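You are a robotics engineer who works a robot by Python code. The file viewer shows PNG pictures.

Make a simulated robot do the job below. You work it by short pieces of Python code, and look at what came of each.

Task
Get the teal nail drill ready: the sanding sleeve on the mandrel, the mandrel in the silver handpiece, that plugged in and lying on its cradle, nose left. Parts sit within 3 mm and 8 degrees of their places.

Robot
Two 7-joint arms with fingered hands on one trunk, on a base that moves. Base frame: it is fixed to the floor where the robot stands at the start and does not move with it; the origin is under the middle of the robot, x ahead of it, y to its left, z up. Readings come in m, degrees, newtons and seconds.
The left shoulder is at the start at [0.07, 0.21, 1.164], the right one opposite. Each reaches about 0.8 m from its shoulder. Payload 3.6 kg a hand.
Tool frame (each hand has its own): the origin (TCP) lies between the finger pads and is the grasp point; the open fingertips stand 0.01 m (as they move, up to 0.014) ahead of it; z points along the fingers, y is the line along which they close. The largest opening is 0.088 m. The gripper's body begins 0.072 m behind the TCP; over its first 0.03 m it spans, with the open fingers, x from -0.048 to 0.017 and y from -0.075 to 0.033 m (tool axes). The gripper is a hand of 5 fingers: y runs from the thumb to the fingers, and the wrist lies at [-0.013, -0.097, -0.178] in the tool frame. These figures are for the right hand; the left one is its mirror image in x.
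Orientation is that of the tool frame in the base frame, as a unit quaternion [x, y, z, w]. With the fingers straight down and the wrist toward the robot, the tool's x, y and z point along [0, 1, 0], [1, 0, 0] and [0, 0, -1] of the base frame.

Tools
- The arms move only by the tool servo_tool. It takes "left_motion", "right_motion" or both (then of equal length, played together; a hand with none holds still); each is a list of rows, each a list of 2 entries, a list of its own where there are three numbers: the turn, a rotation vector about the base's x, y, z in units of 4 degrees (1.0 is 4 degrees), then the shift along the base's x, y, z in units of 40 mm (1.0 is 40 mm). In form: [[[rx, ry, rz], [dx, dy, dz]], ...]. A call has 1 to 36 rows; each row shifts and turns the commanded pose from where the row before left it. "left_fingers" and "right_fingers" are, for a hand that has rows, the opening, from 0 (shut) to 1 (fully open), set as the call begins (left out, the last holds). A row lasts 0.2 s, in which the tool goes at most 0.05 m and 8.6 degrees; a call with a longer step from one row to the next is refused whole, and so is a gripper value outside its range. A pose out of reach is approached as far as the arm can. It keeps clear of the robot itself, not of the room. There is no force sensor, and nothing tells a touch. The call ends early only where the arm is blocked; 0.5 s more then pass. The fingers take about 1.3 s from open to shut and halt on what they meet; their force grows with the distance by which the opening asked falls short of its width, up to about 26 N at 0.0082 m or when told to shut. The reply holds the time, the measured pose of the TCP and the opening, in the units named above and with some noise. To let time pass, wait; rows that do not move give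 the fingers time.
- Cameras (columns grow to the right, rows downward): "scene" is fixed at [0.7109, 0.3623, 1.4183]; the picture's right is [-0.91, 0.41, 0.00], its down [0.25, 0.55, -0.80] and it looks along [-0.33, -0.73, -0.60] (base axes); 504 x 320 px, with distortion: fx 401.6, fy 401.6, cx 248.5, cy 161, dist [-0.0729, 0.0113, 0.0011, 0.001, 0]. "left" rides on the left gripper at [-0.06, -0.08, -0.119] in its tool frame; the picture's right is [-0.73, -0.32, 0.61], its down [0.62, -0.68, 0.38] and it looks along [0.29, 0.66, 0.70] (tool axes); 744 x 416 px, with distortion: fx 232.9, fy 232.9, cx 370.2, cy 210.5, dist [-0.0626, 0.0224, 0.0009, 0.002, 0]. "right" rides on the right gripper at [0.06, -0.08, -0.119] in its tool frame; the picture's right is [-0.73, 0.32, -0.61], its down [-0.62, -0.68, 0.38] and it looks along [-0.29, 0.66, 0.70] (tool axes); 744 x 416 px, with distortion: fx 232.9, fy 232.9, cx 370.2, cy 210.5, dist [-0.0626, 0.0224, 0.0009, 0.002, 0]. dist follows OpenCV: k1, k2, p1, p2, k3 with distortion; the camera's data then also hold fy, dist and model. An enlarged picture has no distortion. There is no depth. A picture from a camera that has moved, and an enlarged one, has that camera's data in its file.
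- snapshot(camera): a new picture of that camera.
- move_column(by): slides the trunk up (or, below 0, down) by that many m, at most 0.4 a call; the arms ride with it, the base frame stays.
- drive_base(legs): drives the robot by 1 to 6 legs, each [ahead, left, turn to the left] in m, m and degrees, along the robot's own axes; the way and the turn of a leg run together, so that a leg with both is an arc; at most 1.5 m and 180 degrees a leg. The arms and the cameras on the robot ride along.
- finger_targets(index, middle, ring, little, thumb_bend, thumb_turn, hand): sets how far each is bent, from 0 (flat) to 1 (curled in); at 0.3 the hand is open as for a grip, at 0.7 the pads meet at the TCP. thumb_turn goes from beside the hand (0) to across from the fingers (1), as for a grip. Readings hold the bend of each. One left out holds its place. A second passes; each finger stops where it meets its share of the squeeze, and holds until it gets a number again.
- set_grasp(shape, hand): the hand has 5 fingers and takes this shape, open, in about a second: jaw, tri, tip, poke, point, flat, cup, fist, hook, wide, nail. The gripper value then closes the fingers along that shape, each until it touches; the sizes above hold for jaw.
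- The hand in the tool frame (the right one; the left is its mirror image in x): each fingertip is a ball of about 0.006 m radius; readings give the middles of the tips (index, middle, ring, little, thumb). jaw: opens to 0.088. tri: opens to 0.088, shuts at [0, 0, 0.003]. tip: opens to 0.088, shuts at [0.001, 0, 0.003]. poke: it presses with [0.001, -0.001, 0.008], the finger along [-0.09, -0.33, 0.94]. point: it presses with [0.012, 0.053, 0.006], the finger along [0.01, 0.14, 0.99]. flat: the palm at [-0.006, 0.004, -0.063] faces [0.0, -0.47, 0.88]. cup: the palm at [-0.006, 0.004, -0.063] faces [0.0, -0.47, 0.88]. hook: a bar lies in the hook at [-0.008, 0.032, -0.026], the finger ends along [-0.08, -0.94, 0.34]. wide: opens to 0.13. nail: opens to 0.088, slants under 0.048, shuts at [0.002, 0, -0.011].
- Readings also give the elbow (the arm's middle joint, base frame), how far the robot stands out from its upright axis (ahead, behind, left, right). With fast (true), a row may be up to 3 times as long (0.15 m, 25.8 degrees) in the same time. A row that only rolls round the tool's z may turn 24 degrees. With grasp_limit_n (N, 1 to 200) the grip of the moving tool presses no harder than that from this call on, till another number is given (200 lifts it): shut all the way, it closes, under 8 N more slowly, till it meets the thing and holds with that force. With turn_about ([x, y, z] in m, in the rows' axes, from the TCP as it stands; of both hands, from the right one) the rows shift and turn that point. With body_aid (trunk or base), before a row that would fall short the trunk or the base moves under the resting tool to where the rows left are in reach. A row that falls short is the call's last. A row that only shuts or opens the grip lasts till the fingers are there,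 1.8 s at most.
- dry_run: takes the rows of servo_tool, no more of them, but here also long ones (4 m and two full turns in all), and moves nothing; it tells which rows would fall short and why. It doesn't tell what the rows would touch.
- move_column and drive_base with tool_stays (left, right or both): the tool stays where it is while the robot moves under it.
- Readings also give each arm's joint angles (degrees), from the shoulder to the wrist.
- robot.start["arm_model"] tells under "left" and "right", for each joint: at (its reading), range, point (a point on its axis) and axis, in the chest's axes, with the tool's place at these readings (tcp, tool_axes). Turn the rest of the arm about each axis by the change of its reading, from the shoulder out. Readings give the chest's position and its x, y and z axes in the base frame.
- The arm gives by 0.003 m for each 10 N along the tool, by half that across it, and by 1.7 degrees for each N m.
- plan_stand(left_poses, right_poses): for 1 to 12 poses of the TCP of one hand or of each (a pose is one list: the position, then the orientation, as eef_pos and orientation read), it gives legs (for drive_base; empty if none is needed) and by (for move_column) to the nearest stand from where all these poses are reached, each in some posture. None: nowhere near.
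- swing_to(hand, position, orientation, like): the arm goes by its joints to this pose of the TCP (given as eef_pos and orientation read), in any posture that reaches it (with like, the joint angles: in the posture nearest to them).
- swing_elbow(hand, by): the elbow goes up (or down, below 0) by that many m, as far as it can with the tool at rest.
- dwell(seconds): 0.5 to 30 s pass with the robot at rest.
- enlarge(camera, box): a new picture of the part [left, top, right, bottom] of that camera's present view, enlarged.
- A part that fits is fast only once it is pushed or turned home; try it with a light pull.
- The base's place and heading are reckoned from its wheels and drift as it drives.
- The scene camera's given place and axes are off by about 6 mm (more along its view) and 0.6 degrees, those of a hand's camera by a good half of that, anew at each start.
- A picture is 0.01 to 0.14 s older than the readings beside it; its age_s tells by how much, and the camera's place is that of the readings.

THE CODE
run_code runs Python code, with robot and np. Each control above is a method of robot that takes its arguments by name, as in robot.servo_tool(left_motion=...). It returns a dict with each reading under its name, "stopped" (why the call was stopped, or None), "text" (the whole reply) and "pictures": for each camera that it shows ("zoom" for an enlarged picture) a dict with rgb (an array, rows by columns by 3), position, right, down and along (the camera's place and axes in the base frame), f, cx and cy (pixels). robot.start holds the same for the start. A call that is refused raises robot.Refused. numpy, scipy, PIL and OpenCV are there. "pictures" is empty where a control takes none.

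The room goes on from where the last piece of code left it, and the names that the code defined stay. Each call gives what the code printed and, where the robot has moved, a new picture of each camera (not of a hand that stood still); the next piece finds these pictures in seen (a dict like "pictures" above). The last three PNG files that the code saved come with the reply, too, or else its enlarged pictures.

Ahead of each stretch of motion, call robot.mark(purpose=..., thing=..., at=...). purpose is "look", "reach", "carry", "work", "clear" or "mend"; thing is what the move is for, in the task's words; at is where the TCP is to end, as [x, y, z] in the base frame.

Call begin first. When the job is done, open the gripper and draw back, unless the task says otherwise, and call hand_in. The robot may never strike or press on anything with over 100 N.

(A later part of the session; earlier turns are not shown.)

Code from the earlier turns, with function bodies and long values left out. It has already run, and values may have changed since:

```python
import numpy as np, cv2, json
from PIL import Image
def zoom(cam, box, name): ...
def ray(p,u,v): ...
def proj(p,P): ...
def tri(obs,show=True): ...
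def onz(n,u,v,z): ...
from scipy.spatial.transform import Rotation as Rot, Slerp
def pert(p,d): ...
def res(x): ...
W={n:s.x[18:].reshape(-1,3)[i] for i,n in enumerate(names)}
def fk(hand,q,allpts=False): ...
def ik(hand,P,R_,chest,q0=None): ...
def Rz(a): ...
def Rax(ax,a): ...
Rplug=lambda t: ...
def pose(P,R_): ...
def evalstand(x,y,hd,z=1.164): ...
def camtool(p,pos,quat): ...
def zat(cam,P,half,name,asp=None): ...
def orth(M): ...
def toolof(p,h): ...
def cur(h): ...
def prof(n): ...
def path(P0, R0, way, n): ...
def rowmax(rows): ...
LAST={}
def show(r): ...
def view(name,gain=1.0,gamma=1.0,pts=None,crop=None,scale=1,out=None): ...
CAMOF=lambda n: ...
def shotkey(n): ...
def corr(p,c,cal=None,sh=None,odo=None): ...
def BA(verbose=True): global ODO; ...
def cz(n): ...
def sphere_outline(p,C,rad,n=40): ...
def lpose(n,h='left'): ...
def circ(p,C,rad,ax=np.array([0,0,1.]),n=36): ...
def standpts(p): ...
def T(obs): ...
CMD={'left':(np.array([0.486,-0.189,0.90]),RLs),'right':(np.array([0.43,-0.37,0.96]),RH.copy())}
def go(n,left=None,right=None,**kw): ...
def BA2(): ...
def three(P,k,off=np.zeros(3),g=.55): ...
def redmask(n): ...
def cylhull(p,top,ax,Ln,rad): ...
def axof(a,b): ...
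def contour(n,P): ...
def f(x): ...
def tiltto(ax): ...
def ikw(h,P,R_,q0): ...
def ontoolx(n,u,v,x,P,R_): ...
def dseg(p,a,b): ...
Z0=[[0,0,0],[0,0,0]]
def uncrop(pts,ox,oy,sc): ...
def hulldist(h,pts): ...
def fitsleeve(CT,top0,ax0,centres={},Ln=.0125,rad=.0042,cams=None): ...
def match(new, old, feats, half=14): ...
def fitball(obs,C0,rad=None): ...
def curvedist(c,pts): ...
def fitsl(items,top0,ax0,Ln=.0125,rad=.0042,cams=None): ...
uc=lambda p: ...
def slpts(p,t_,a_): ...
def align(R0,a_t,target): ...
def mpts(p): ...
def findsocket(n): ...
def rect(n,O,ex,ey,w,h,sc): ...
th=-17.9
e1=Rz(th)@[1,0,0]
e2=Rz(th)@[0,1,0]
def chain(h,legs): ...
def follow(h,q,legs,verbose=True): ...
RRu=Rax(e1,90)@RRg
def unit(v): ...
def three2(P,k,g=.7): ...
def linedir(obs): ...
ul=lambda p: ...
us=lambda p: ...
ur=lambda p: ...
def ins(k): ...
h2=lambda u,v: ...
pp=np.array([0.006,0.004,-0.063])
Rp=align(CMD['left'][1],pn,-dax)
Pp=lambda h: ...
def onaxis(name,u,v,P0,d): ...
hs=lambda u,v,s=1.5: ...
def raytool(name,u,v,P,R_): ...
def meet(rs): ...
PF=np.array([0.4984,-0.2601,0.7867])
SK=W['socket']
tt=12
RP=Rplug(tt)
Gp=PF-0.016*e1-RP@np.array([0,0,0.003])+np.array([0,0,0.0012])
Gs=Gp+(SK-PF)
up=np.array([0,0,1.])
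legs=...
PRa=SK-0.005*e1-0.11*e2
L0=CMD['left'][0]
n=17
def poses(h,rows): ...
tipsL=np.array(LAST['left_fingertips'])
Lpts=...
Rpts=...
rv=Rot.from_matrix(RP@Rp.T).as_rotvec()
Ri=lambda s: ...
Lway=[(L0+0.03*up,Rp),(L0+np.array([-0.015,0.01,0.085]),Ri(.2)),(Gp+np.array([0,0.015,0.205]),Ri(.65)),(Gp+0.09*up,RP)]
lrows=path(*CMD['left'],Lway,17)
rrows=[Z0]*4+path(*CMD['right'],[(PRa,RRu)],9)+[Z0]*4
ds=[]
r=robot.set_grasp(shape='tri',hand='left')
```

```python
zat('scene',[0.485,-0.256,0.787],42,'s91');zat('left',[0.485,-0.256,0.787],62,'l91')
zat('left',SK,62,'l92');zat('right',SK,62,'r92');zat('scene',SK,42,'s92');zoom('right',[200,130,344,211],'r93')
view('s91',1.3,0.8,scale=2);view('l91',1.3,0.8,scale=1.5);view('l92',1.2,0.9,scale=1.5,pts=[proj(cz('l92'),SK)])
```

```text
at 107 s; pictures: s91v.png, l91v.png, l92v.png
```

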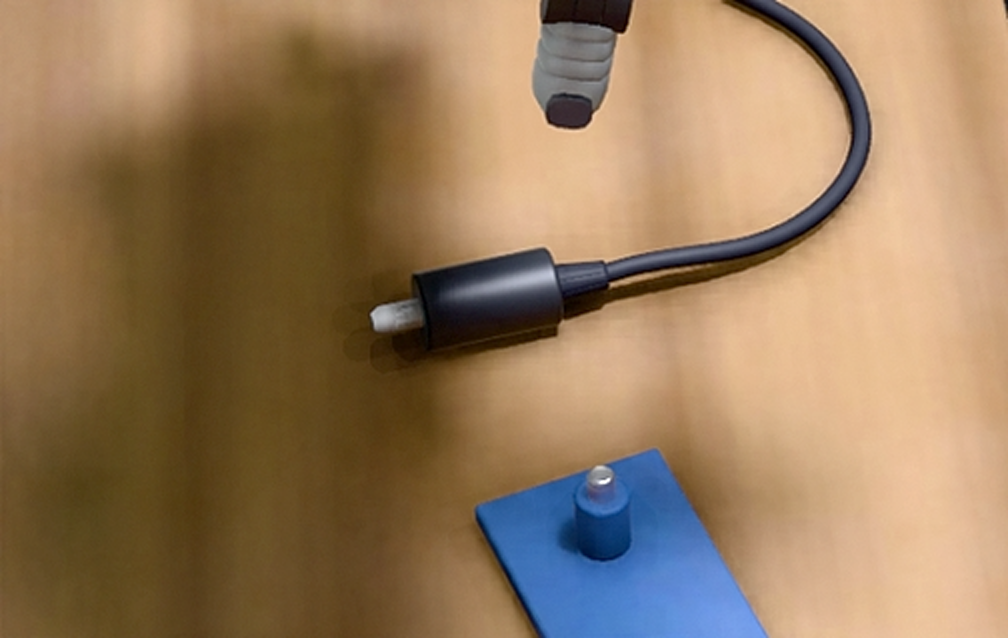

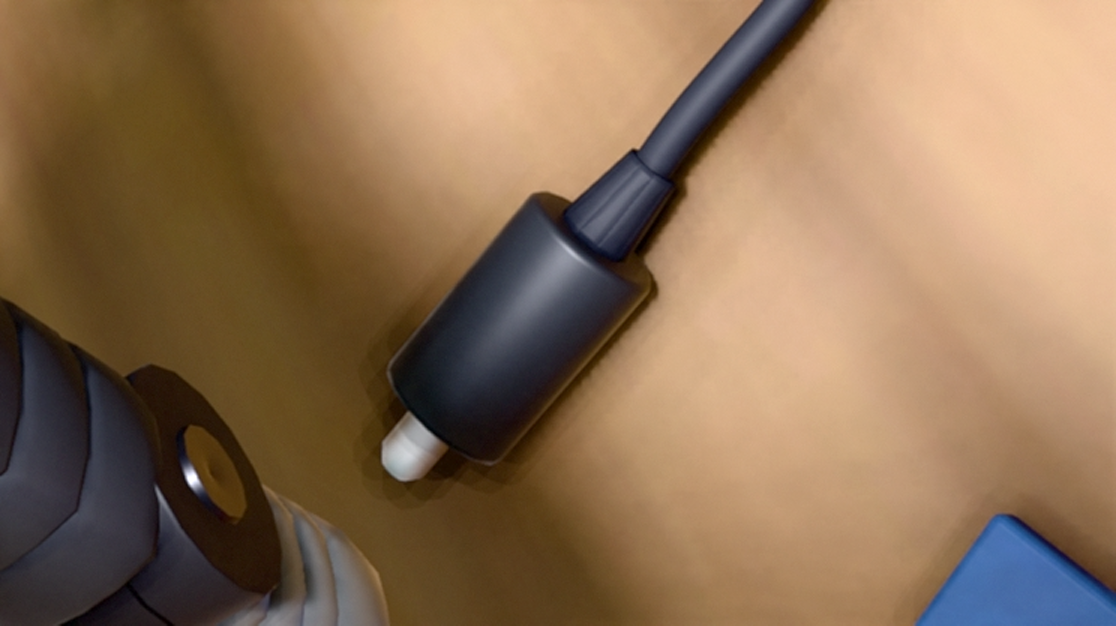

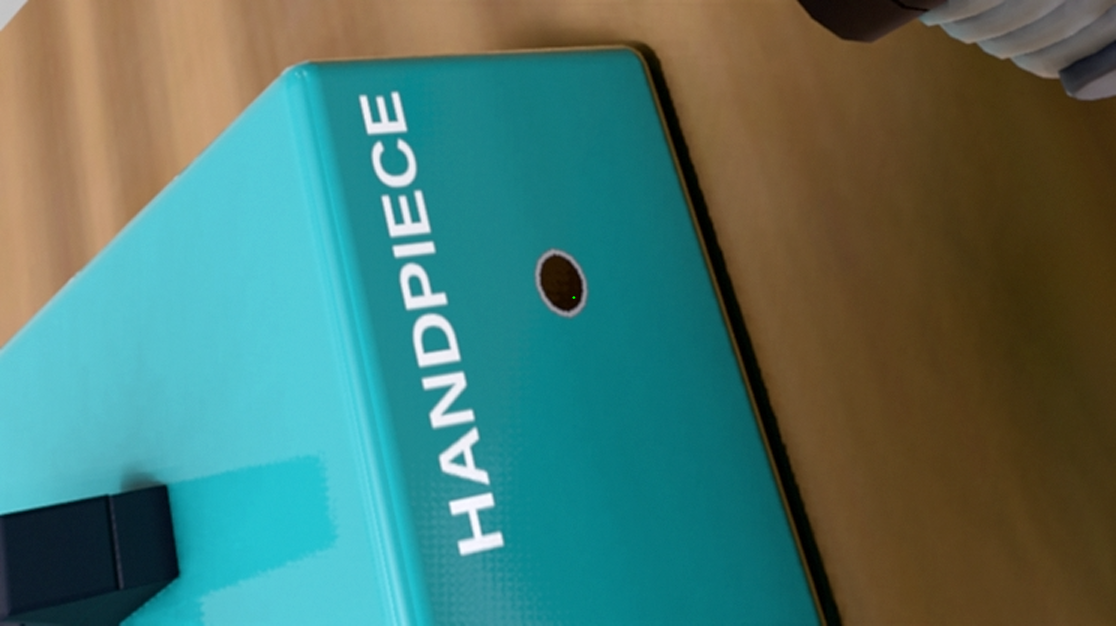

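```python
view('r92',1.5,0.8,scale=1.5,pts=[proj(cz('r92'),SK)]);view('s92',1.2,0.8,scale=2,pts=[proj(cz('s92'),SK)]);view('r93',1.2,0.8,scale=1.5)
print(proj(cz('r92'),SK),proj(cz('l92'),SK),proj(cz('s92'),SK))
```

```text
[380.4105 203.9532] [382.0639 197.9102] [251.9476 142.7176]
at 107 s; pictures: r92v.png, s92v.png, r93v.png
```

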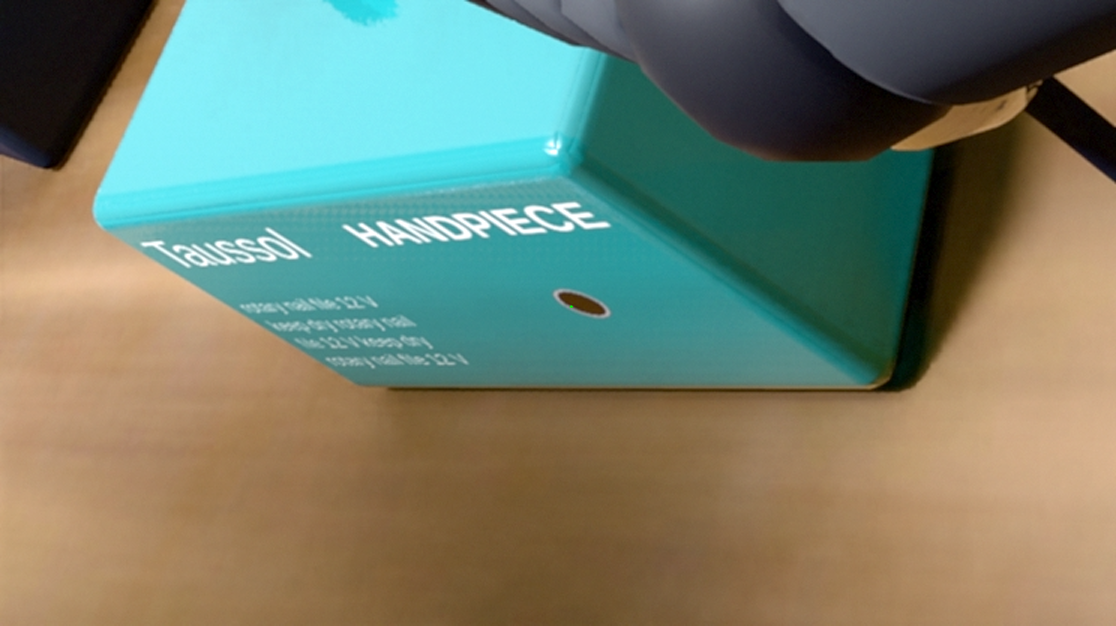

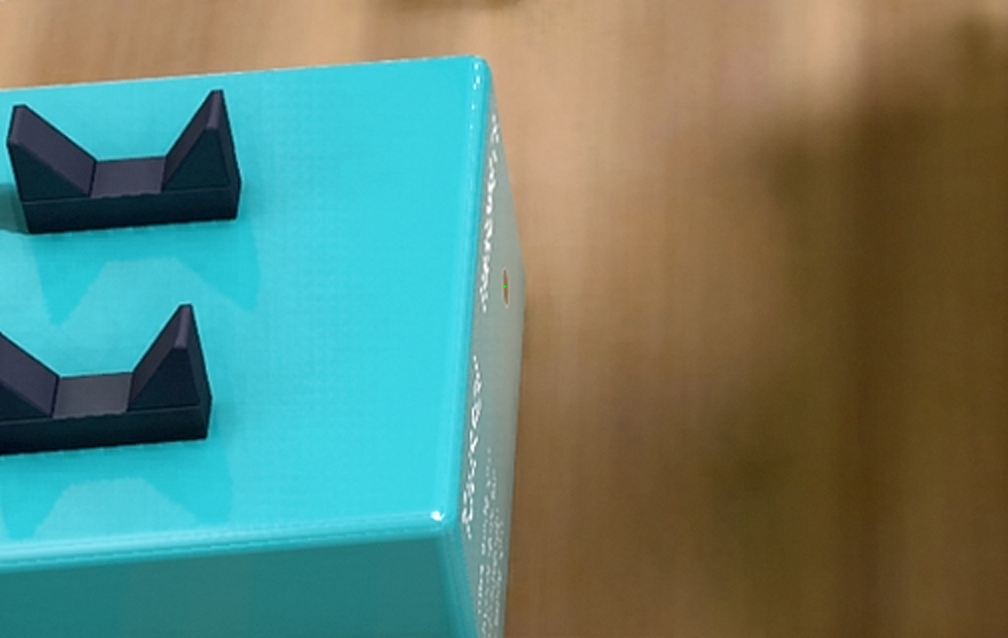

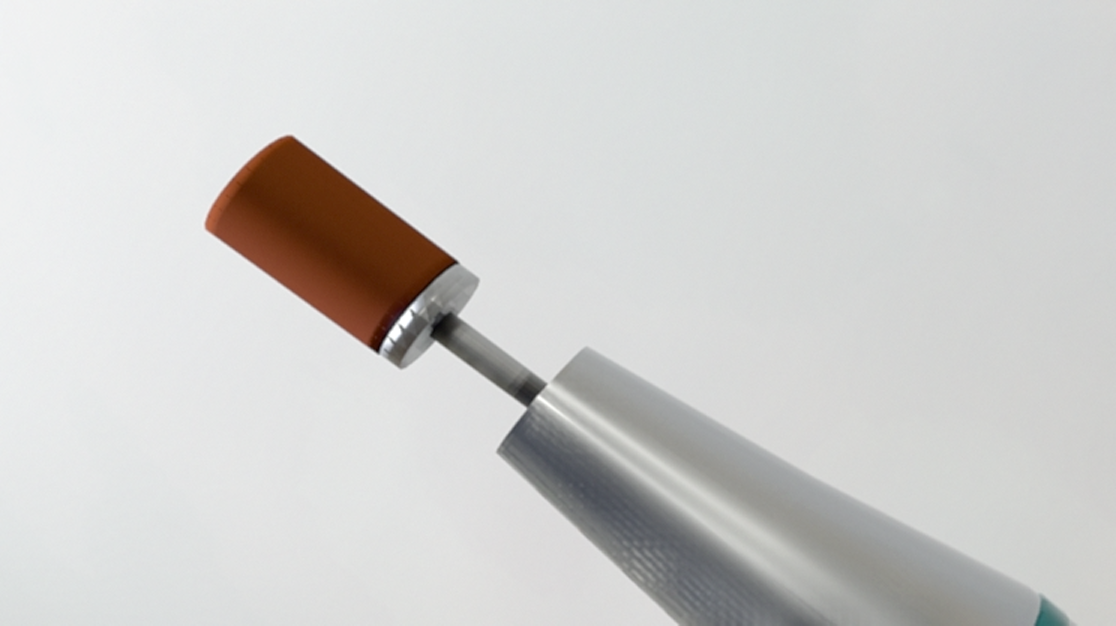

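```python
a=T([('s91',*h2(371,321)),('l91',*hs(398,466))])
b=T([('s91',*h2(421,312)),('l91',*hs(442,416))])
c=T([('s91',*h2(555,285)),('l91',*hs(593,241))])
print(unit(a-c),np.degrees(np.arctan2(*(a-c)[[1,0]])))
for n,f,pts in [('s91',h2,[(371,321),(421,312),(555,285),(657,449),(476,508)]),('l91',hs,[(398,466),(442,416),(593,241),(1003,515)])]:
    for p_ in pts: print(n,p_,onz(cz(n),*f(*p_),0.7867))
sk=T([('s92',*h2(506,287)),('l92',*hs(561,283)),('r92',*hs(582,304))])
print(cur('left'))
# face direction from the box's lower edge
p1=onz(cz('l92'),*hs(645,62),0.7825);p2=onz(cz('l92'),*hs(822,624),0.7825);print(p1,p2,np.degrees(np.arctan2(*(p2-p1)[[1,0]]))-90)
p1=onz(cz('r92'),*hs(868,386),0.7825);p2=onz(cz('r92'),*hs(365,386),0.7825);print(p1,p2,np.degrees(np.arctan2(*(p2-p1)[[1,0]]))-90)
```

```text
[ 0.5101 -0.26    0.7858] res mm [np.float64(0.9), np.float64(0.9)]
[ 0.5013 -0.2576  0.7872] res mm [np.float64(1.4), np.float64(1.4)]
[ 0.4755 -0.2545  0.7863] res mm [np.float64(1.3), np.float64(1.3)]
[ 0.9873 -0.1583 -0.0156] -9.111714041560344
s91 (371, 321) [ 0.5101 -0.258   0.7867]
s91 (421, 312) [ 0.5008 -0.2563  0.7867]
s91 (555, 285) [ 0.4752 -0.2526  0.7867]
s91 (657, 449) [ 0.4745 -0.2053  0.7867]
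s91 (476, 508) [ 0.5097 -0.2054  0.7867]
l91 (398, 466) [ 0.5103 -0.2604  0.7867]
l91 (442, 416) [ 0.5024 -0.2592  0.7867]
l91 (593, 241) [ 0.4763 -0.2555  0.7867]
l91 (1003, 515) [ 0.4726 -0.2104  0.7867]
[ 0.6045 -0.2831  0.8093] res mm [np.float64(1.1), np.float64(1.2), np.float64(0.1)]
(array([ 0.4819, -0.2562,  0.8805]), array([[ 0.9315, -0.3053,  0.1976],
       [-0.2987, -0.9522, -0.0634],
       [ 0.2075,  0.0001, -0.9782]]))
[ 0.5988 -0.3114  0.7825] [ 0.6203 -0.2465  0.7825] -18.322349257183248
[ 0.5982 -0.308   0.7825] [ 0.6327 -0.201   0.7825] -17.91171516614901
at 107 s; pictures: none, as the robot has not moved
```

```python
yawp=-8.0;dp=np.array([np.cos(np.radians(yawp)),np.sin(np.radians(yawp)),0])
RPg=Rz(yawp-th)@RP
PF=np.array([0.5022,-0.2574,0.7867])
Gp=PF-0.016*dp-RPg@np.array([0,0,0.003])+np.array([0,0,0.0012]);print(Gp)
robot.mark(purpose='reach',thing='plug',at=list(map(float,Gp)))
r=go(8,left=[(Gp+0.035*up,RPg),(Gp,RPg)],left_fingers=0.33,grasp_limit_n=10)
zat('scene',[0.487,-0.256,0.795],42,'s94');zat('left',[0.487,-0.256,0.787],80,'l94')
view('s94',1.3,0.7,scale=2);view('l94',1.3,0.7,scale=1.5);print(cur('left')[0])
```

```text
[ 0.4857 -0.2551  0.7908]
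left max row [0.0191 3.3522]
stopped None t 109.2
left [0.4856, -0.2541, 0.7929] [0.992, -0.069, 0.104, 0.007] gap 0.029 q [98.0, 7.9, -140.4, 91.8, 32.3, -7.6, 56.7] 
   tips [[-0.0073, 0.0192, 0.0028], [0.0075, 0.02, 0.0035], [0.0212, -0.0058, -0.0462], [0.0316, -0.0076, -0.0524], [0.0004, -0.0206, 0.0022]] [0.57, 0.57, 0.95, 0.96, 0.57, 1.0]
right [0.566, -0.3847, 0.9148] [0.572, 0.416, 0.573, -0.415] gap 0.0151 q [51.7, 44.2, -76.0, 68.7, 14.4, 35.1, 138.9] 
   tips [[0.0059, 0.0126, 0.003], [-0.0072, 0.0123, 0.0021], [-0.0206, -0.0033, -0.055], [-0.0311, -0.0042, -0.059], [0.0023, -0.0149, 0.0021]] [0.63, 0.65, 1.0, 1.0, 0.61, 1.0]
chest [0.0281, -0.0647, 1.1665]
[ 0.4856 -0.2552  0.7902]
at 109 s; pictures: scene, left, l94.png, s94v.png, l94v.png
```

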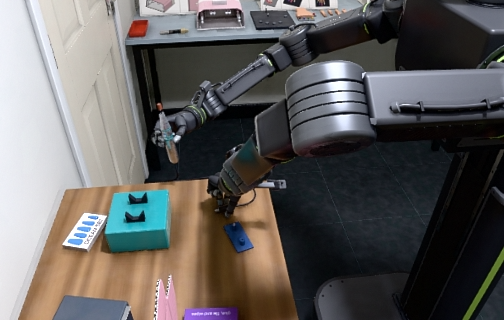

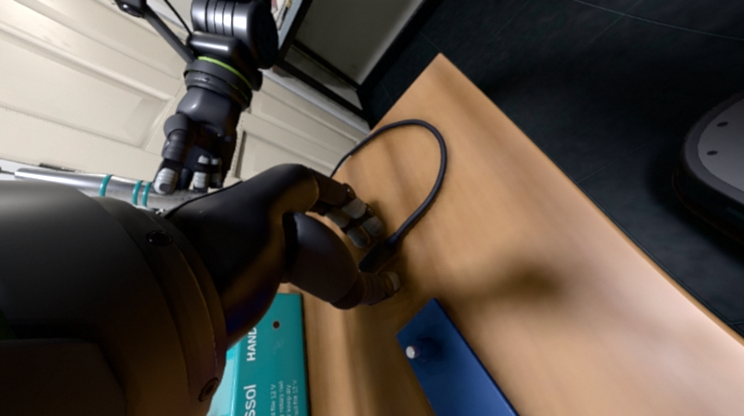

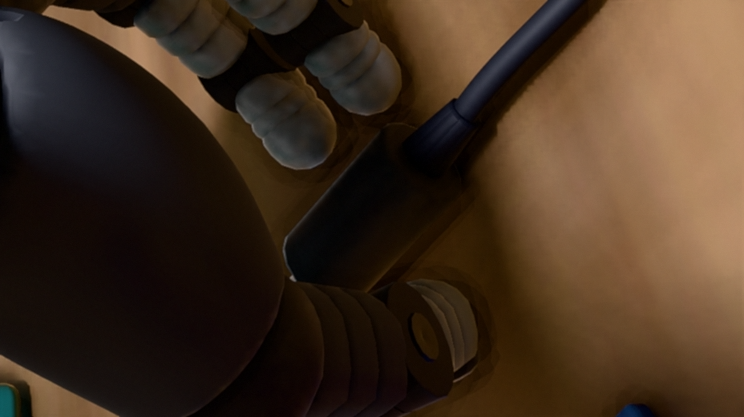

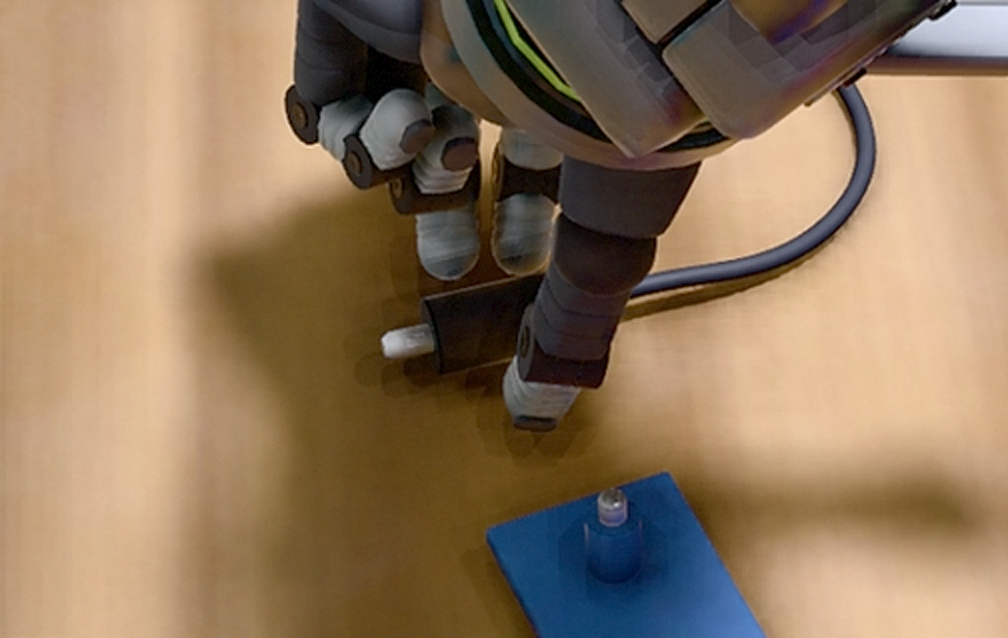

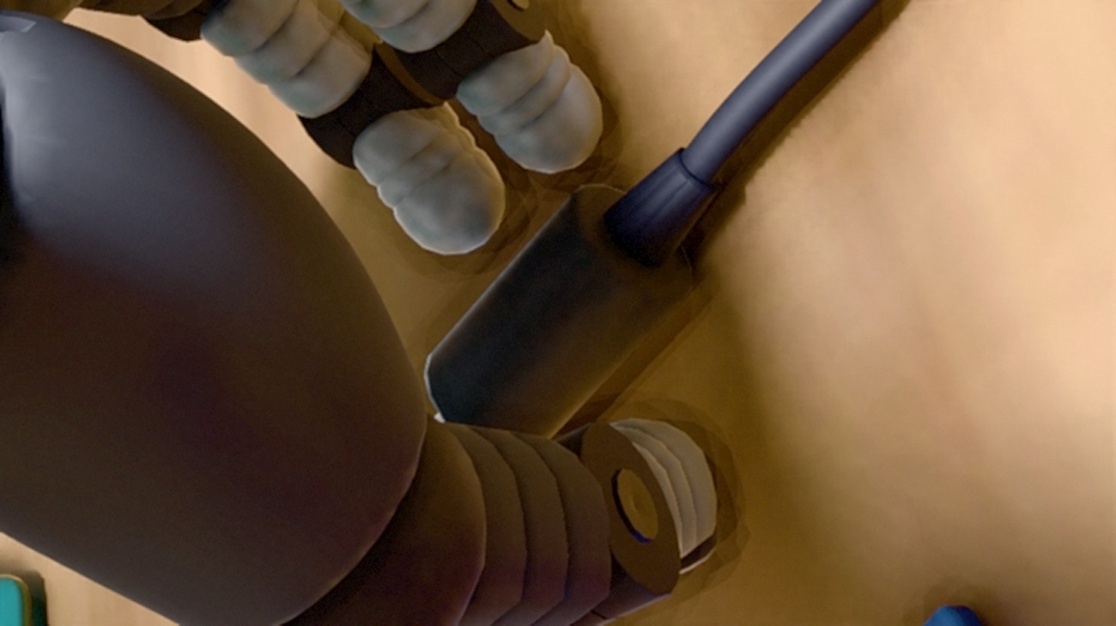

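```python
zat('scene',[0.566,-0.385,0.90],65,'s95');zat('left',[0.566,-0.385,0.92],110,'l95');zoom('right',[200,100,520,279],'r95')
view('s95',1.3,0.7,scale=2);view('l95',1.3,0.7,scale=1.5);view('r95',1.3,0.7,scale=1.5)
```

```text
at 109 s; pictures: s95v.png, l95v.png, r95v.png
```

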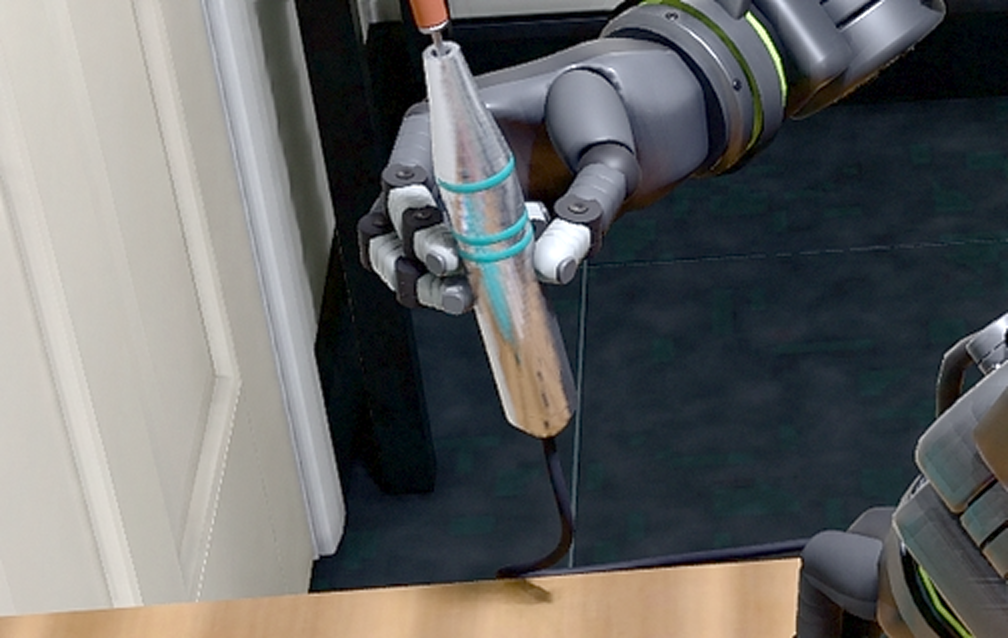

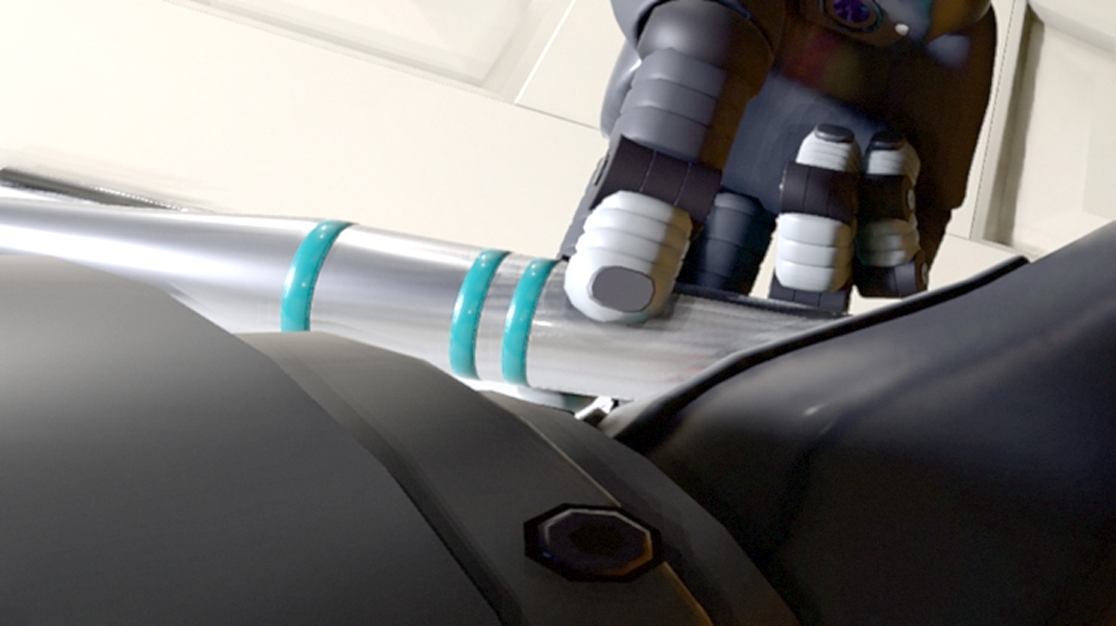

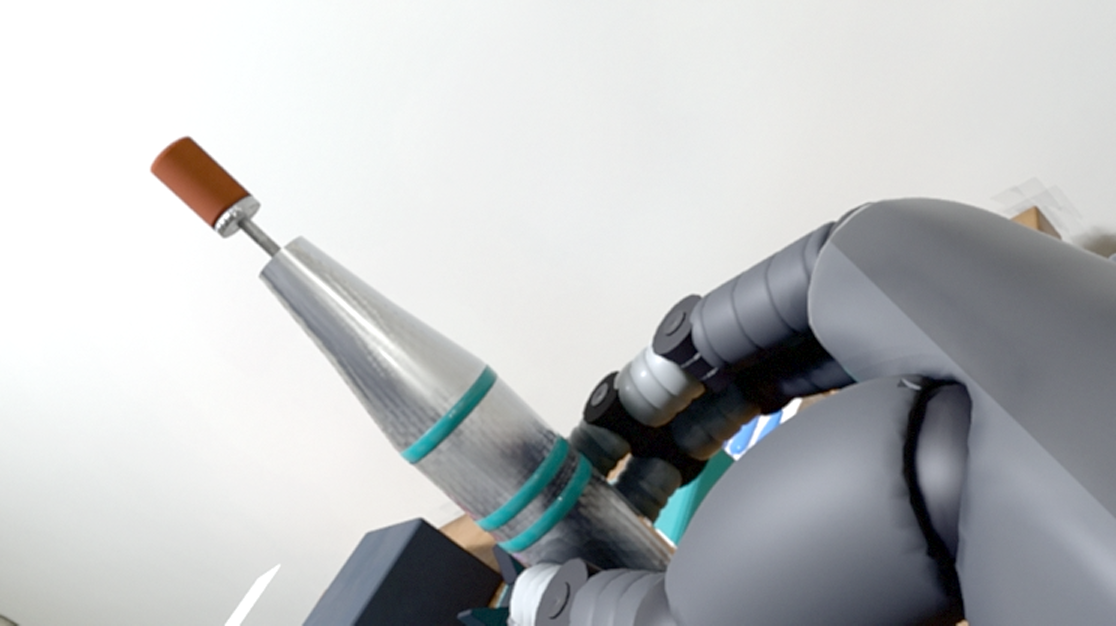

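```python
robot.mark(purpose='reach',thing='plug',at=list(map(float,Gp)))
r=robot.servo_tool(left_motion=[Z0],left_fingers=0,grasp_limit_n=12);show(r)
zat('scene',[0.487,-0.256,0.795],42,'s96');zat('left',[0.487,-0.256,0.787],80,'l96')
view('s96',1.3,0.7,scale=2);view('l96',1.5,0.6,scale=1.5);print(cur('left')[0])
```

```text
stopped None t 110.7
left [0.4856, -0.2538, 0.793] [0.992, -0.069, 0.105, 0.007] gap 0.0108 q [98.0, 7.9, -140.4, 91.8, 32.3, -7.6, 56.7] 
   tips [[-0.0069, 0.0099, 0.0026], [0.008, 0.0098, 0.0027], [0.0208, -0.0064, -0.049], [0.0297, -0.0058, -0.0537], [0.0, -0.0121, 0.002]] [0.66, 0.68, 0.97, 0.98, 0.64, 1.0]
right [0.566, -0.3844, 0.9149] [0.572, 0.416, 0.573, -0.415] gap 0.0152 q [51.7, 44.2, -76.0, 68.6, 14.4, 35.1, 138.9] 
   tips [[0.0069, 0.013, 0.0032], [-0.0071, 0.0131, 0.0029], [-0.0206, -0.0033, -0.055], [-0.0311, -0.0042, -0.059], [-0.0008, -0.0144, 0.002]] [0.64, 0.64, 1.0, 1.0, 0.61, 1.0]
chest [0.0279, -0.0645, 1.1664]
[ 0.4856 -0.2549  0.7903]
at 111 s; pictures: scene, left, l96.png, s96v.png, l96v.png
```

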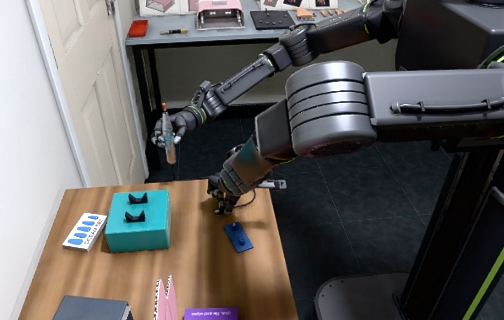

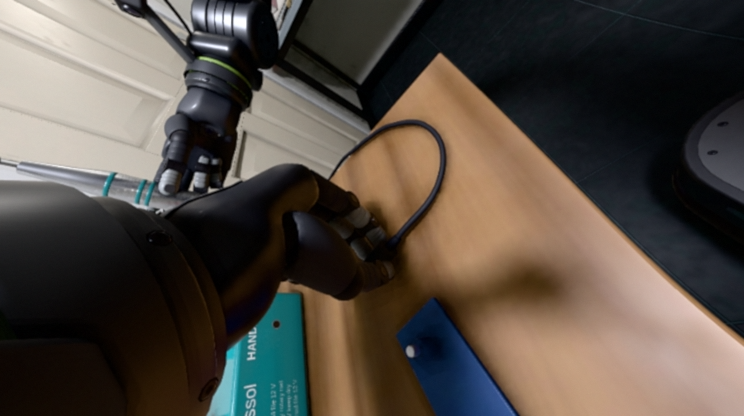

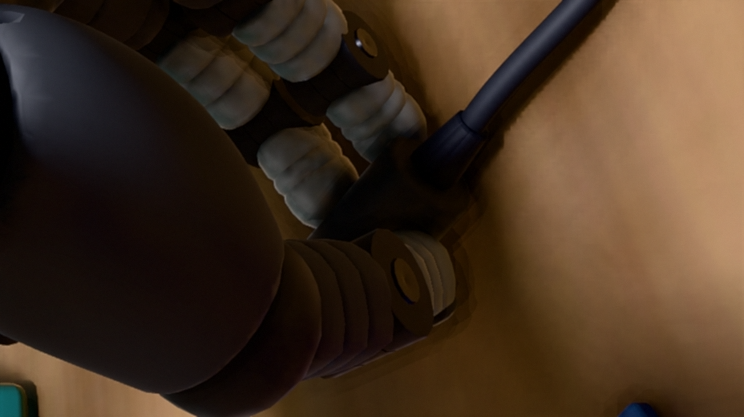

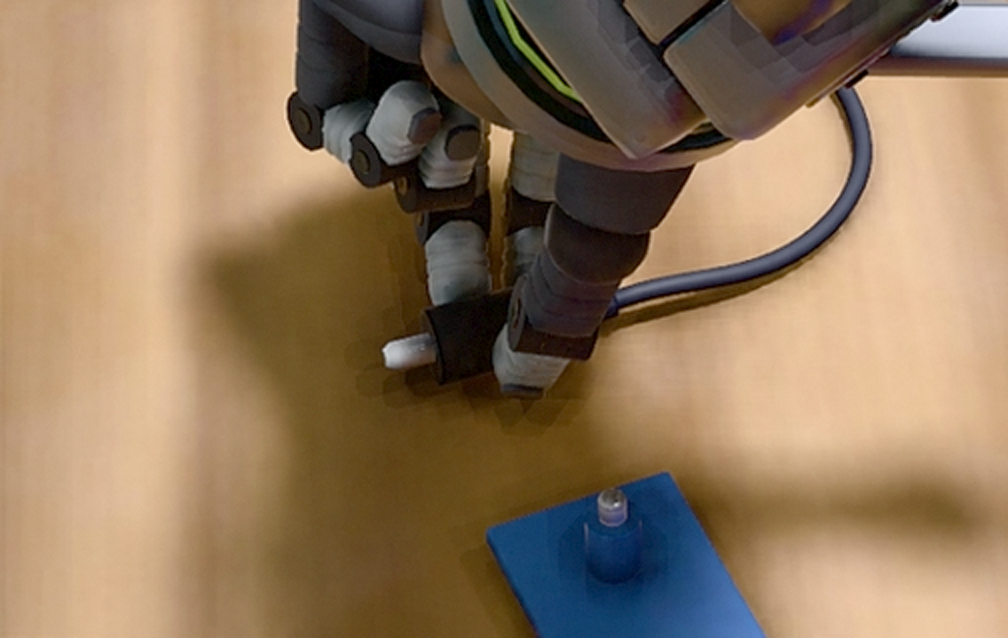

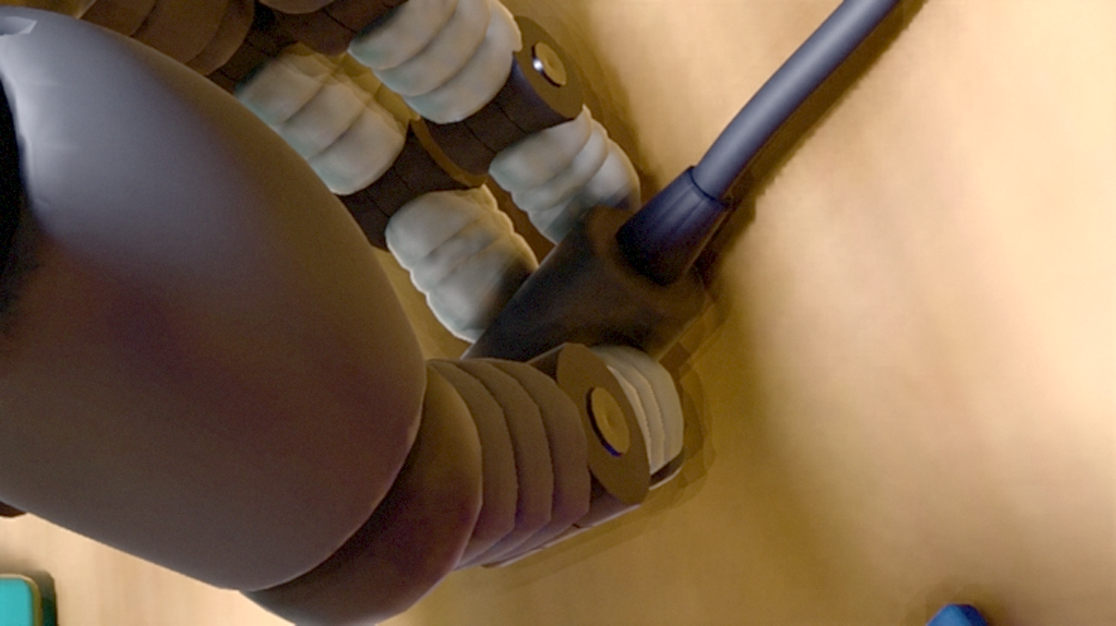

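```python
SK=np.array([0.6045,-0.2826,0.8095])
f_=onz(cz('s96'),*h2(434,346),0.7867);t_=onz(cz('s96'),*h2(385,355),0.7867);print(f_,t_)
tipT=RPg.T@(t_+np.array([0.001,-0.001,0])-Gp);print(tipT)
Pin=SK-0.010*e1-RP@tipT;print(Pin)
robot.mark(purpose='carry',thing='plug',at=list(map(float,Pin)))
Rm=Rz(-3)@RPg
r=go(11,left=[(Gp+0.016*up+0.006*e1,RPg),(Pin-0.035*e1+0.003*up,RP),(Pin,RP)],right=[CMD['right']],grasp_limit_n=14)
def three3(i,half=(42,62,80)):
    zat('scene',SK-0.012*e1,half[0],f's{i}');zat('right',SK-0.012*e1,half[1],f'r{i}');zat('left',SK-0.02*e1,half[2],f'l{i}')
    view(f's{i}',1.3,0.7,scale=2);view(f'r{i}',1.5,0.7,scale=1.5);view(f'l{i}',1.5,0.6,scale=1.5)
three3(97);print(cur('left')[0])
```

```text
[ 0.5015 -0.2537  0.7867] [ 0.5107 -0.2553  0.7867]
[ 0.0244 -0.0024  0.0094]
[ 0.5696 -0.2739  0.8136]
left max row [0.0157 2.9887]
right max row [0. 0.]
stopped None t 113.3
left [0.5698, -0.2713, 0.8136] [0.982, -0.154, 0.104, 0.017] gap 0.009 q [97.2, 1.9, -145.9, 65.6, 8.8, 21.6, 77.6] 
   tips [[-0.0069, 0.0099, 0.0026], [0.0083, 0.0089, 0.0026], [0.021, -0.0039, -0.0543], [0.0308, -0.0051, -0.0591], [0.0, -0.0121, 0.002]] [0.66, 0.68, 1.0, 1.0, 0.64, 1.0]
right [0.566, -0.3846, 0.9148] [0.572, 0.416, 0.573, -0.415] gap 0.0174 q [51.1, 44.0, -74.9, 68.6, 13.1, 35.1, 139.6] 
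   tips [[0.0067, 0.014, 0.0043], [-0.0071, 0.0131, 0.0029], [-0.0206, -0.0033, -0.055], [-0.0311, -0.0042, -0.059], [0.0004, -0.0144, 0.0018]] [0.64, 0.64, 1.0, 1.0, 0.61, 1.0]
chest [0.0295, -0.065, 1.1663]
[ 0.5694 -0.2725  0.8129]
at 113 s; pictures: scene, left, s97v.png, r97v.png, l97v.png
```

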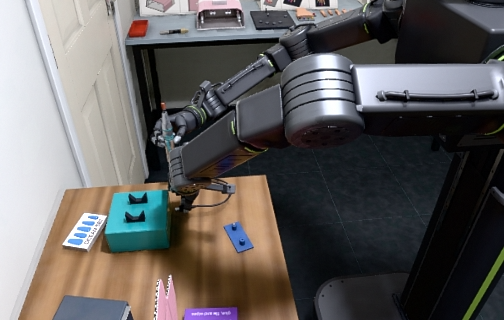

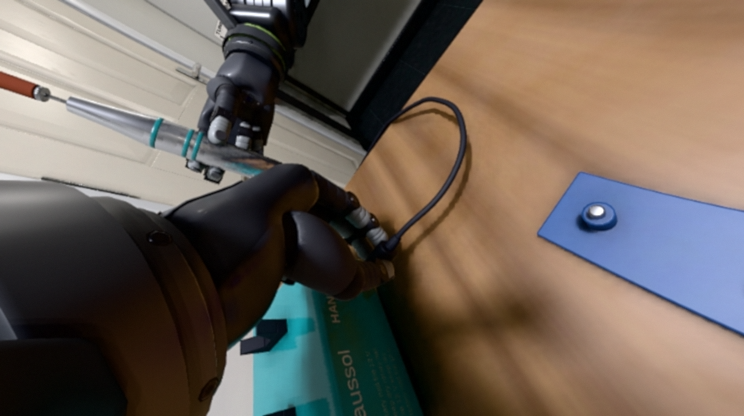

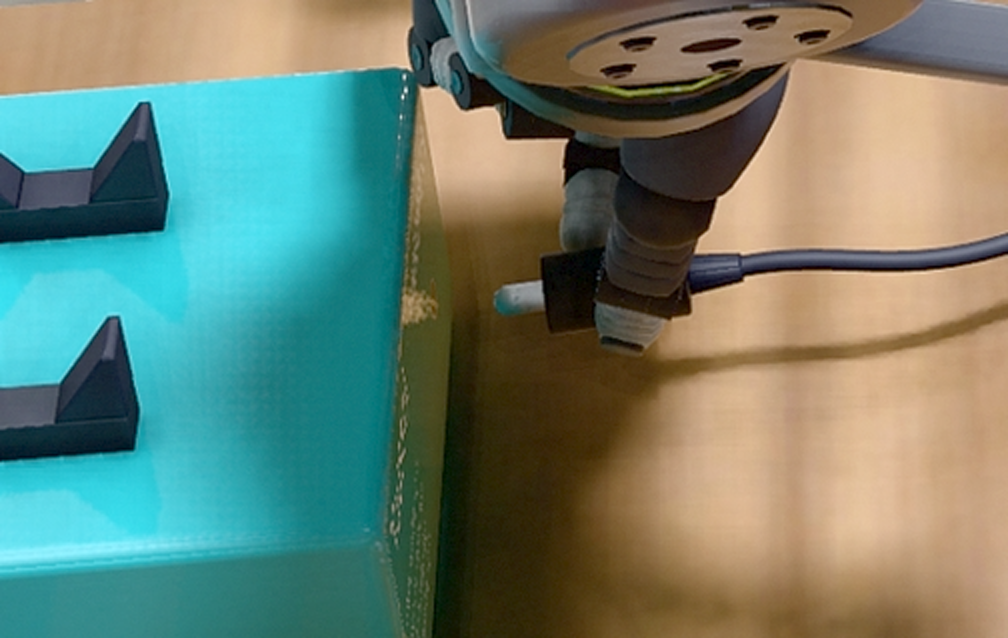

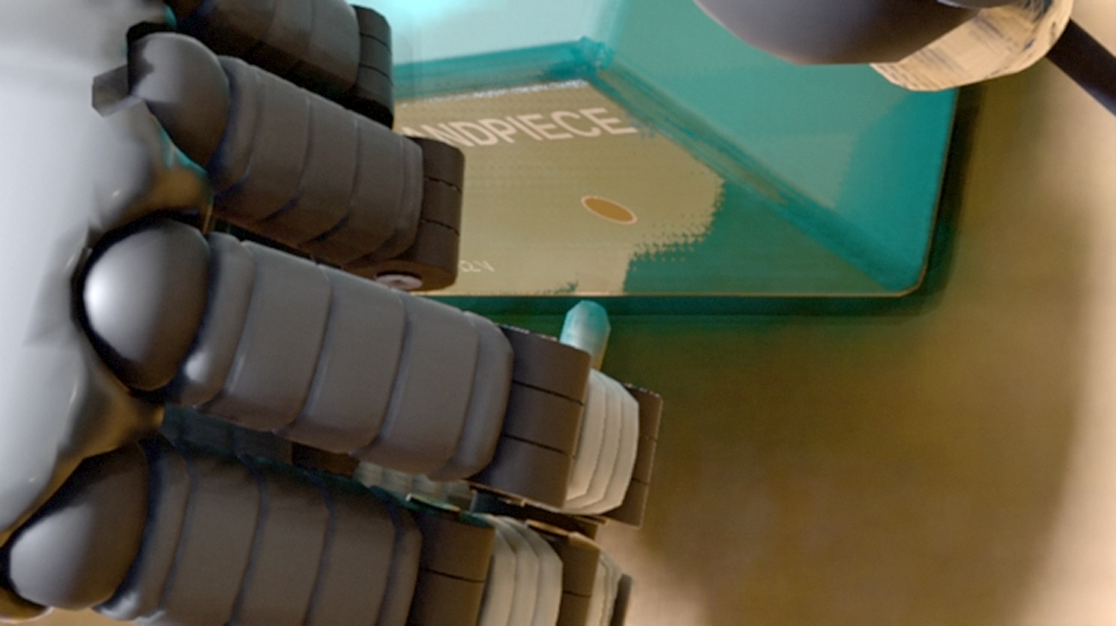

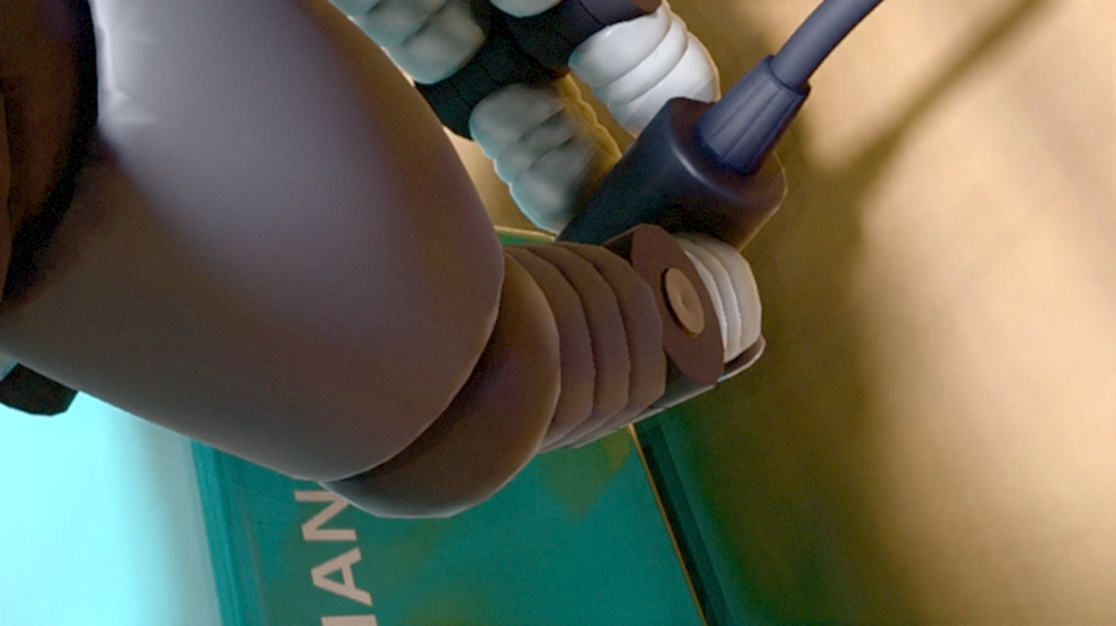

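```python
sk=T([('s92',*h2(506,287)),('r97',*hs(609,210))])
pt=T([('s97',*h2(494,301)),('r97',*hs(588,305))])
E=np.array([e1,e2,up]);print('pin-socket',E@(pt-sk)*1000)
re=T([('s97',*h2(742,266)),('l97',*hs(790,75))])
rb=T([('s97',*h2(690,275)),('l97',*hs(727,148))])
print('dir',E@unit(pt-re),E@unit(pt-rb),np.linalg.norm(pt-re))
d=linedir([('s97',h2(494,301),h2(742,266)),('l97',hs(790,75),hs(727,148))]);print(E@d)
d=linedir([('s97',h2(494,301),h2(742,266)),('l97',hs(668,99),hs(556,240))]);print(E@d)
view('s97',1.3,0.7,scale=4,crop=(200,100,400,200),pts=[proj(cz('s97'),sk)])
view('r97',1.3,0.8,scale=4,crop=(330,110,480,270))
```

```text
[ 0.6046 -0.2826  0.8086] res mm [np.float64(0.4), np.float64(0.4)]
[ 0.5943 -0.2787  0.8073] res mm [np.float64(0.2), np.float64(0.2)]
pin-socket [-10.9291   0.5036  -1.3141]
[ 0.5505 -0.2654  0.8099] res mm [np.float64(0.2), np.float64(0.2)]
[ 0.56   -0.2671  0.8102] res mm [np.float64(0.0), np.float64(0.0)]
dir [ 0.9983  0.0162 -0.056 ] [ 0.9968 -0.0132 -0.0786] 0.04591094754329847
dir [ 0.9621 -0.2694 -0.0433] res deg [ 0. -0.]
[ 0.9983  0.0394 -0.0433]
dir [ 0.9856 -0.1561  0.0649] res deg [ 0. -0.]
[0.9859 0.1543 0.0649]
at 113 s; pictures: s97v.png, r97v.png
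```

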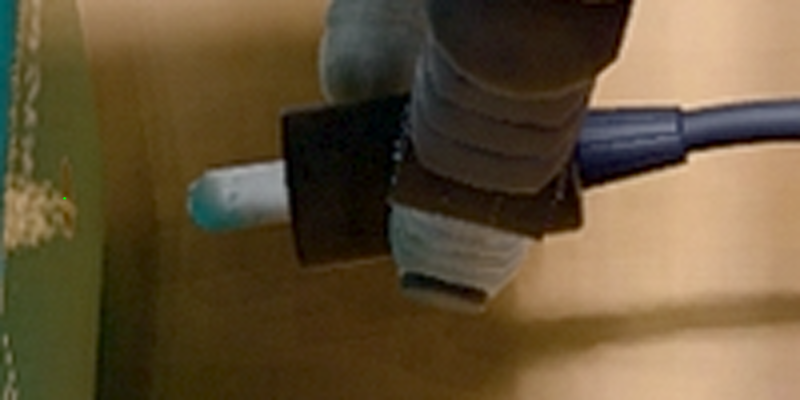

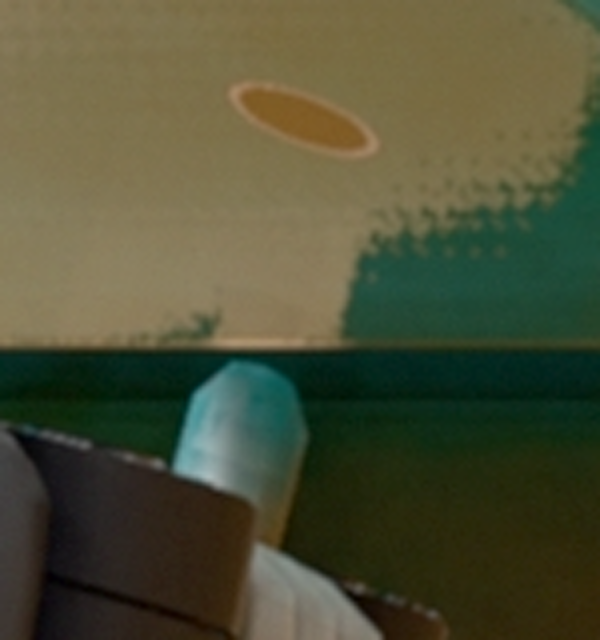

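```python
P0,R0=CMD['left'];tipT=R0.T@(pt-P0);print(tipT)
RPi=Rz(-0.8)@Rax(e2,-3.2)@R0;print(E@(RPi@R0.T@unit(pt-re)))
Pi=lambda s:sk+s*e1-RPi@tipT
robot.mark(purpose='carry',thing='plug',at=list(map(float,Pi(-0.001))))
r=go(4,left=[(Pi(-0.001),RPi)])
three3(98);print(CMD['left'][0],cur('left')[0])
```

```text
[ 0.0231 -0.003   0.0114]
[ 1.      0.0023 -0.0002]
left max row [0.0036 1.2417]
stopped None t 114.7
left [0.5787, -0.276, 0.8133] [0.978, -0.161, 0.131, 0.02] gap 0.009 q [95.5, 3.9, -141.3, 65.1, -2.8, 19.8, 83.0] 
   tips [[-0.0069, 0.0099, 0.0026], [0.0083, 0.0089, 0.0026], [0.021, -0.0039, -0.0543], [0.0308, -0.0051, -0.0591], [0.0, -0.0121, 0.002]] [0.66, 0.68, 1.0, 1.0, 0.64, 1.0]
right [0.5666, -0.3846, 0.9148] [0.572, 0.416, 0.573, -0.415] gap 0.0174 q [51.1, 44.1, -74.6, 68.7, 12.7, 34.9, 140.1] 
   tips [[0.0067, 0.014, 0.0043], [-0.0071, 0.0131, 0.0029], [-0.0206, -0.0033, -0.055], [-0.0311, -0.0042, -0.059], [0.0004, -0.0144, 0.0018]] [0.64, 0.64, 1.0, 1.0, 0.61, 1.0]
chest [0.0291, -0.0646, 1.1654]
[ 0.5787 -0.277   0.8135] [ 0.5782 -0.2756  0.8132]
at 115 s; pictures: scene, left, s98v.png, r98v.png, l98v.png
```

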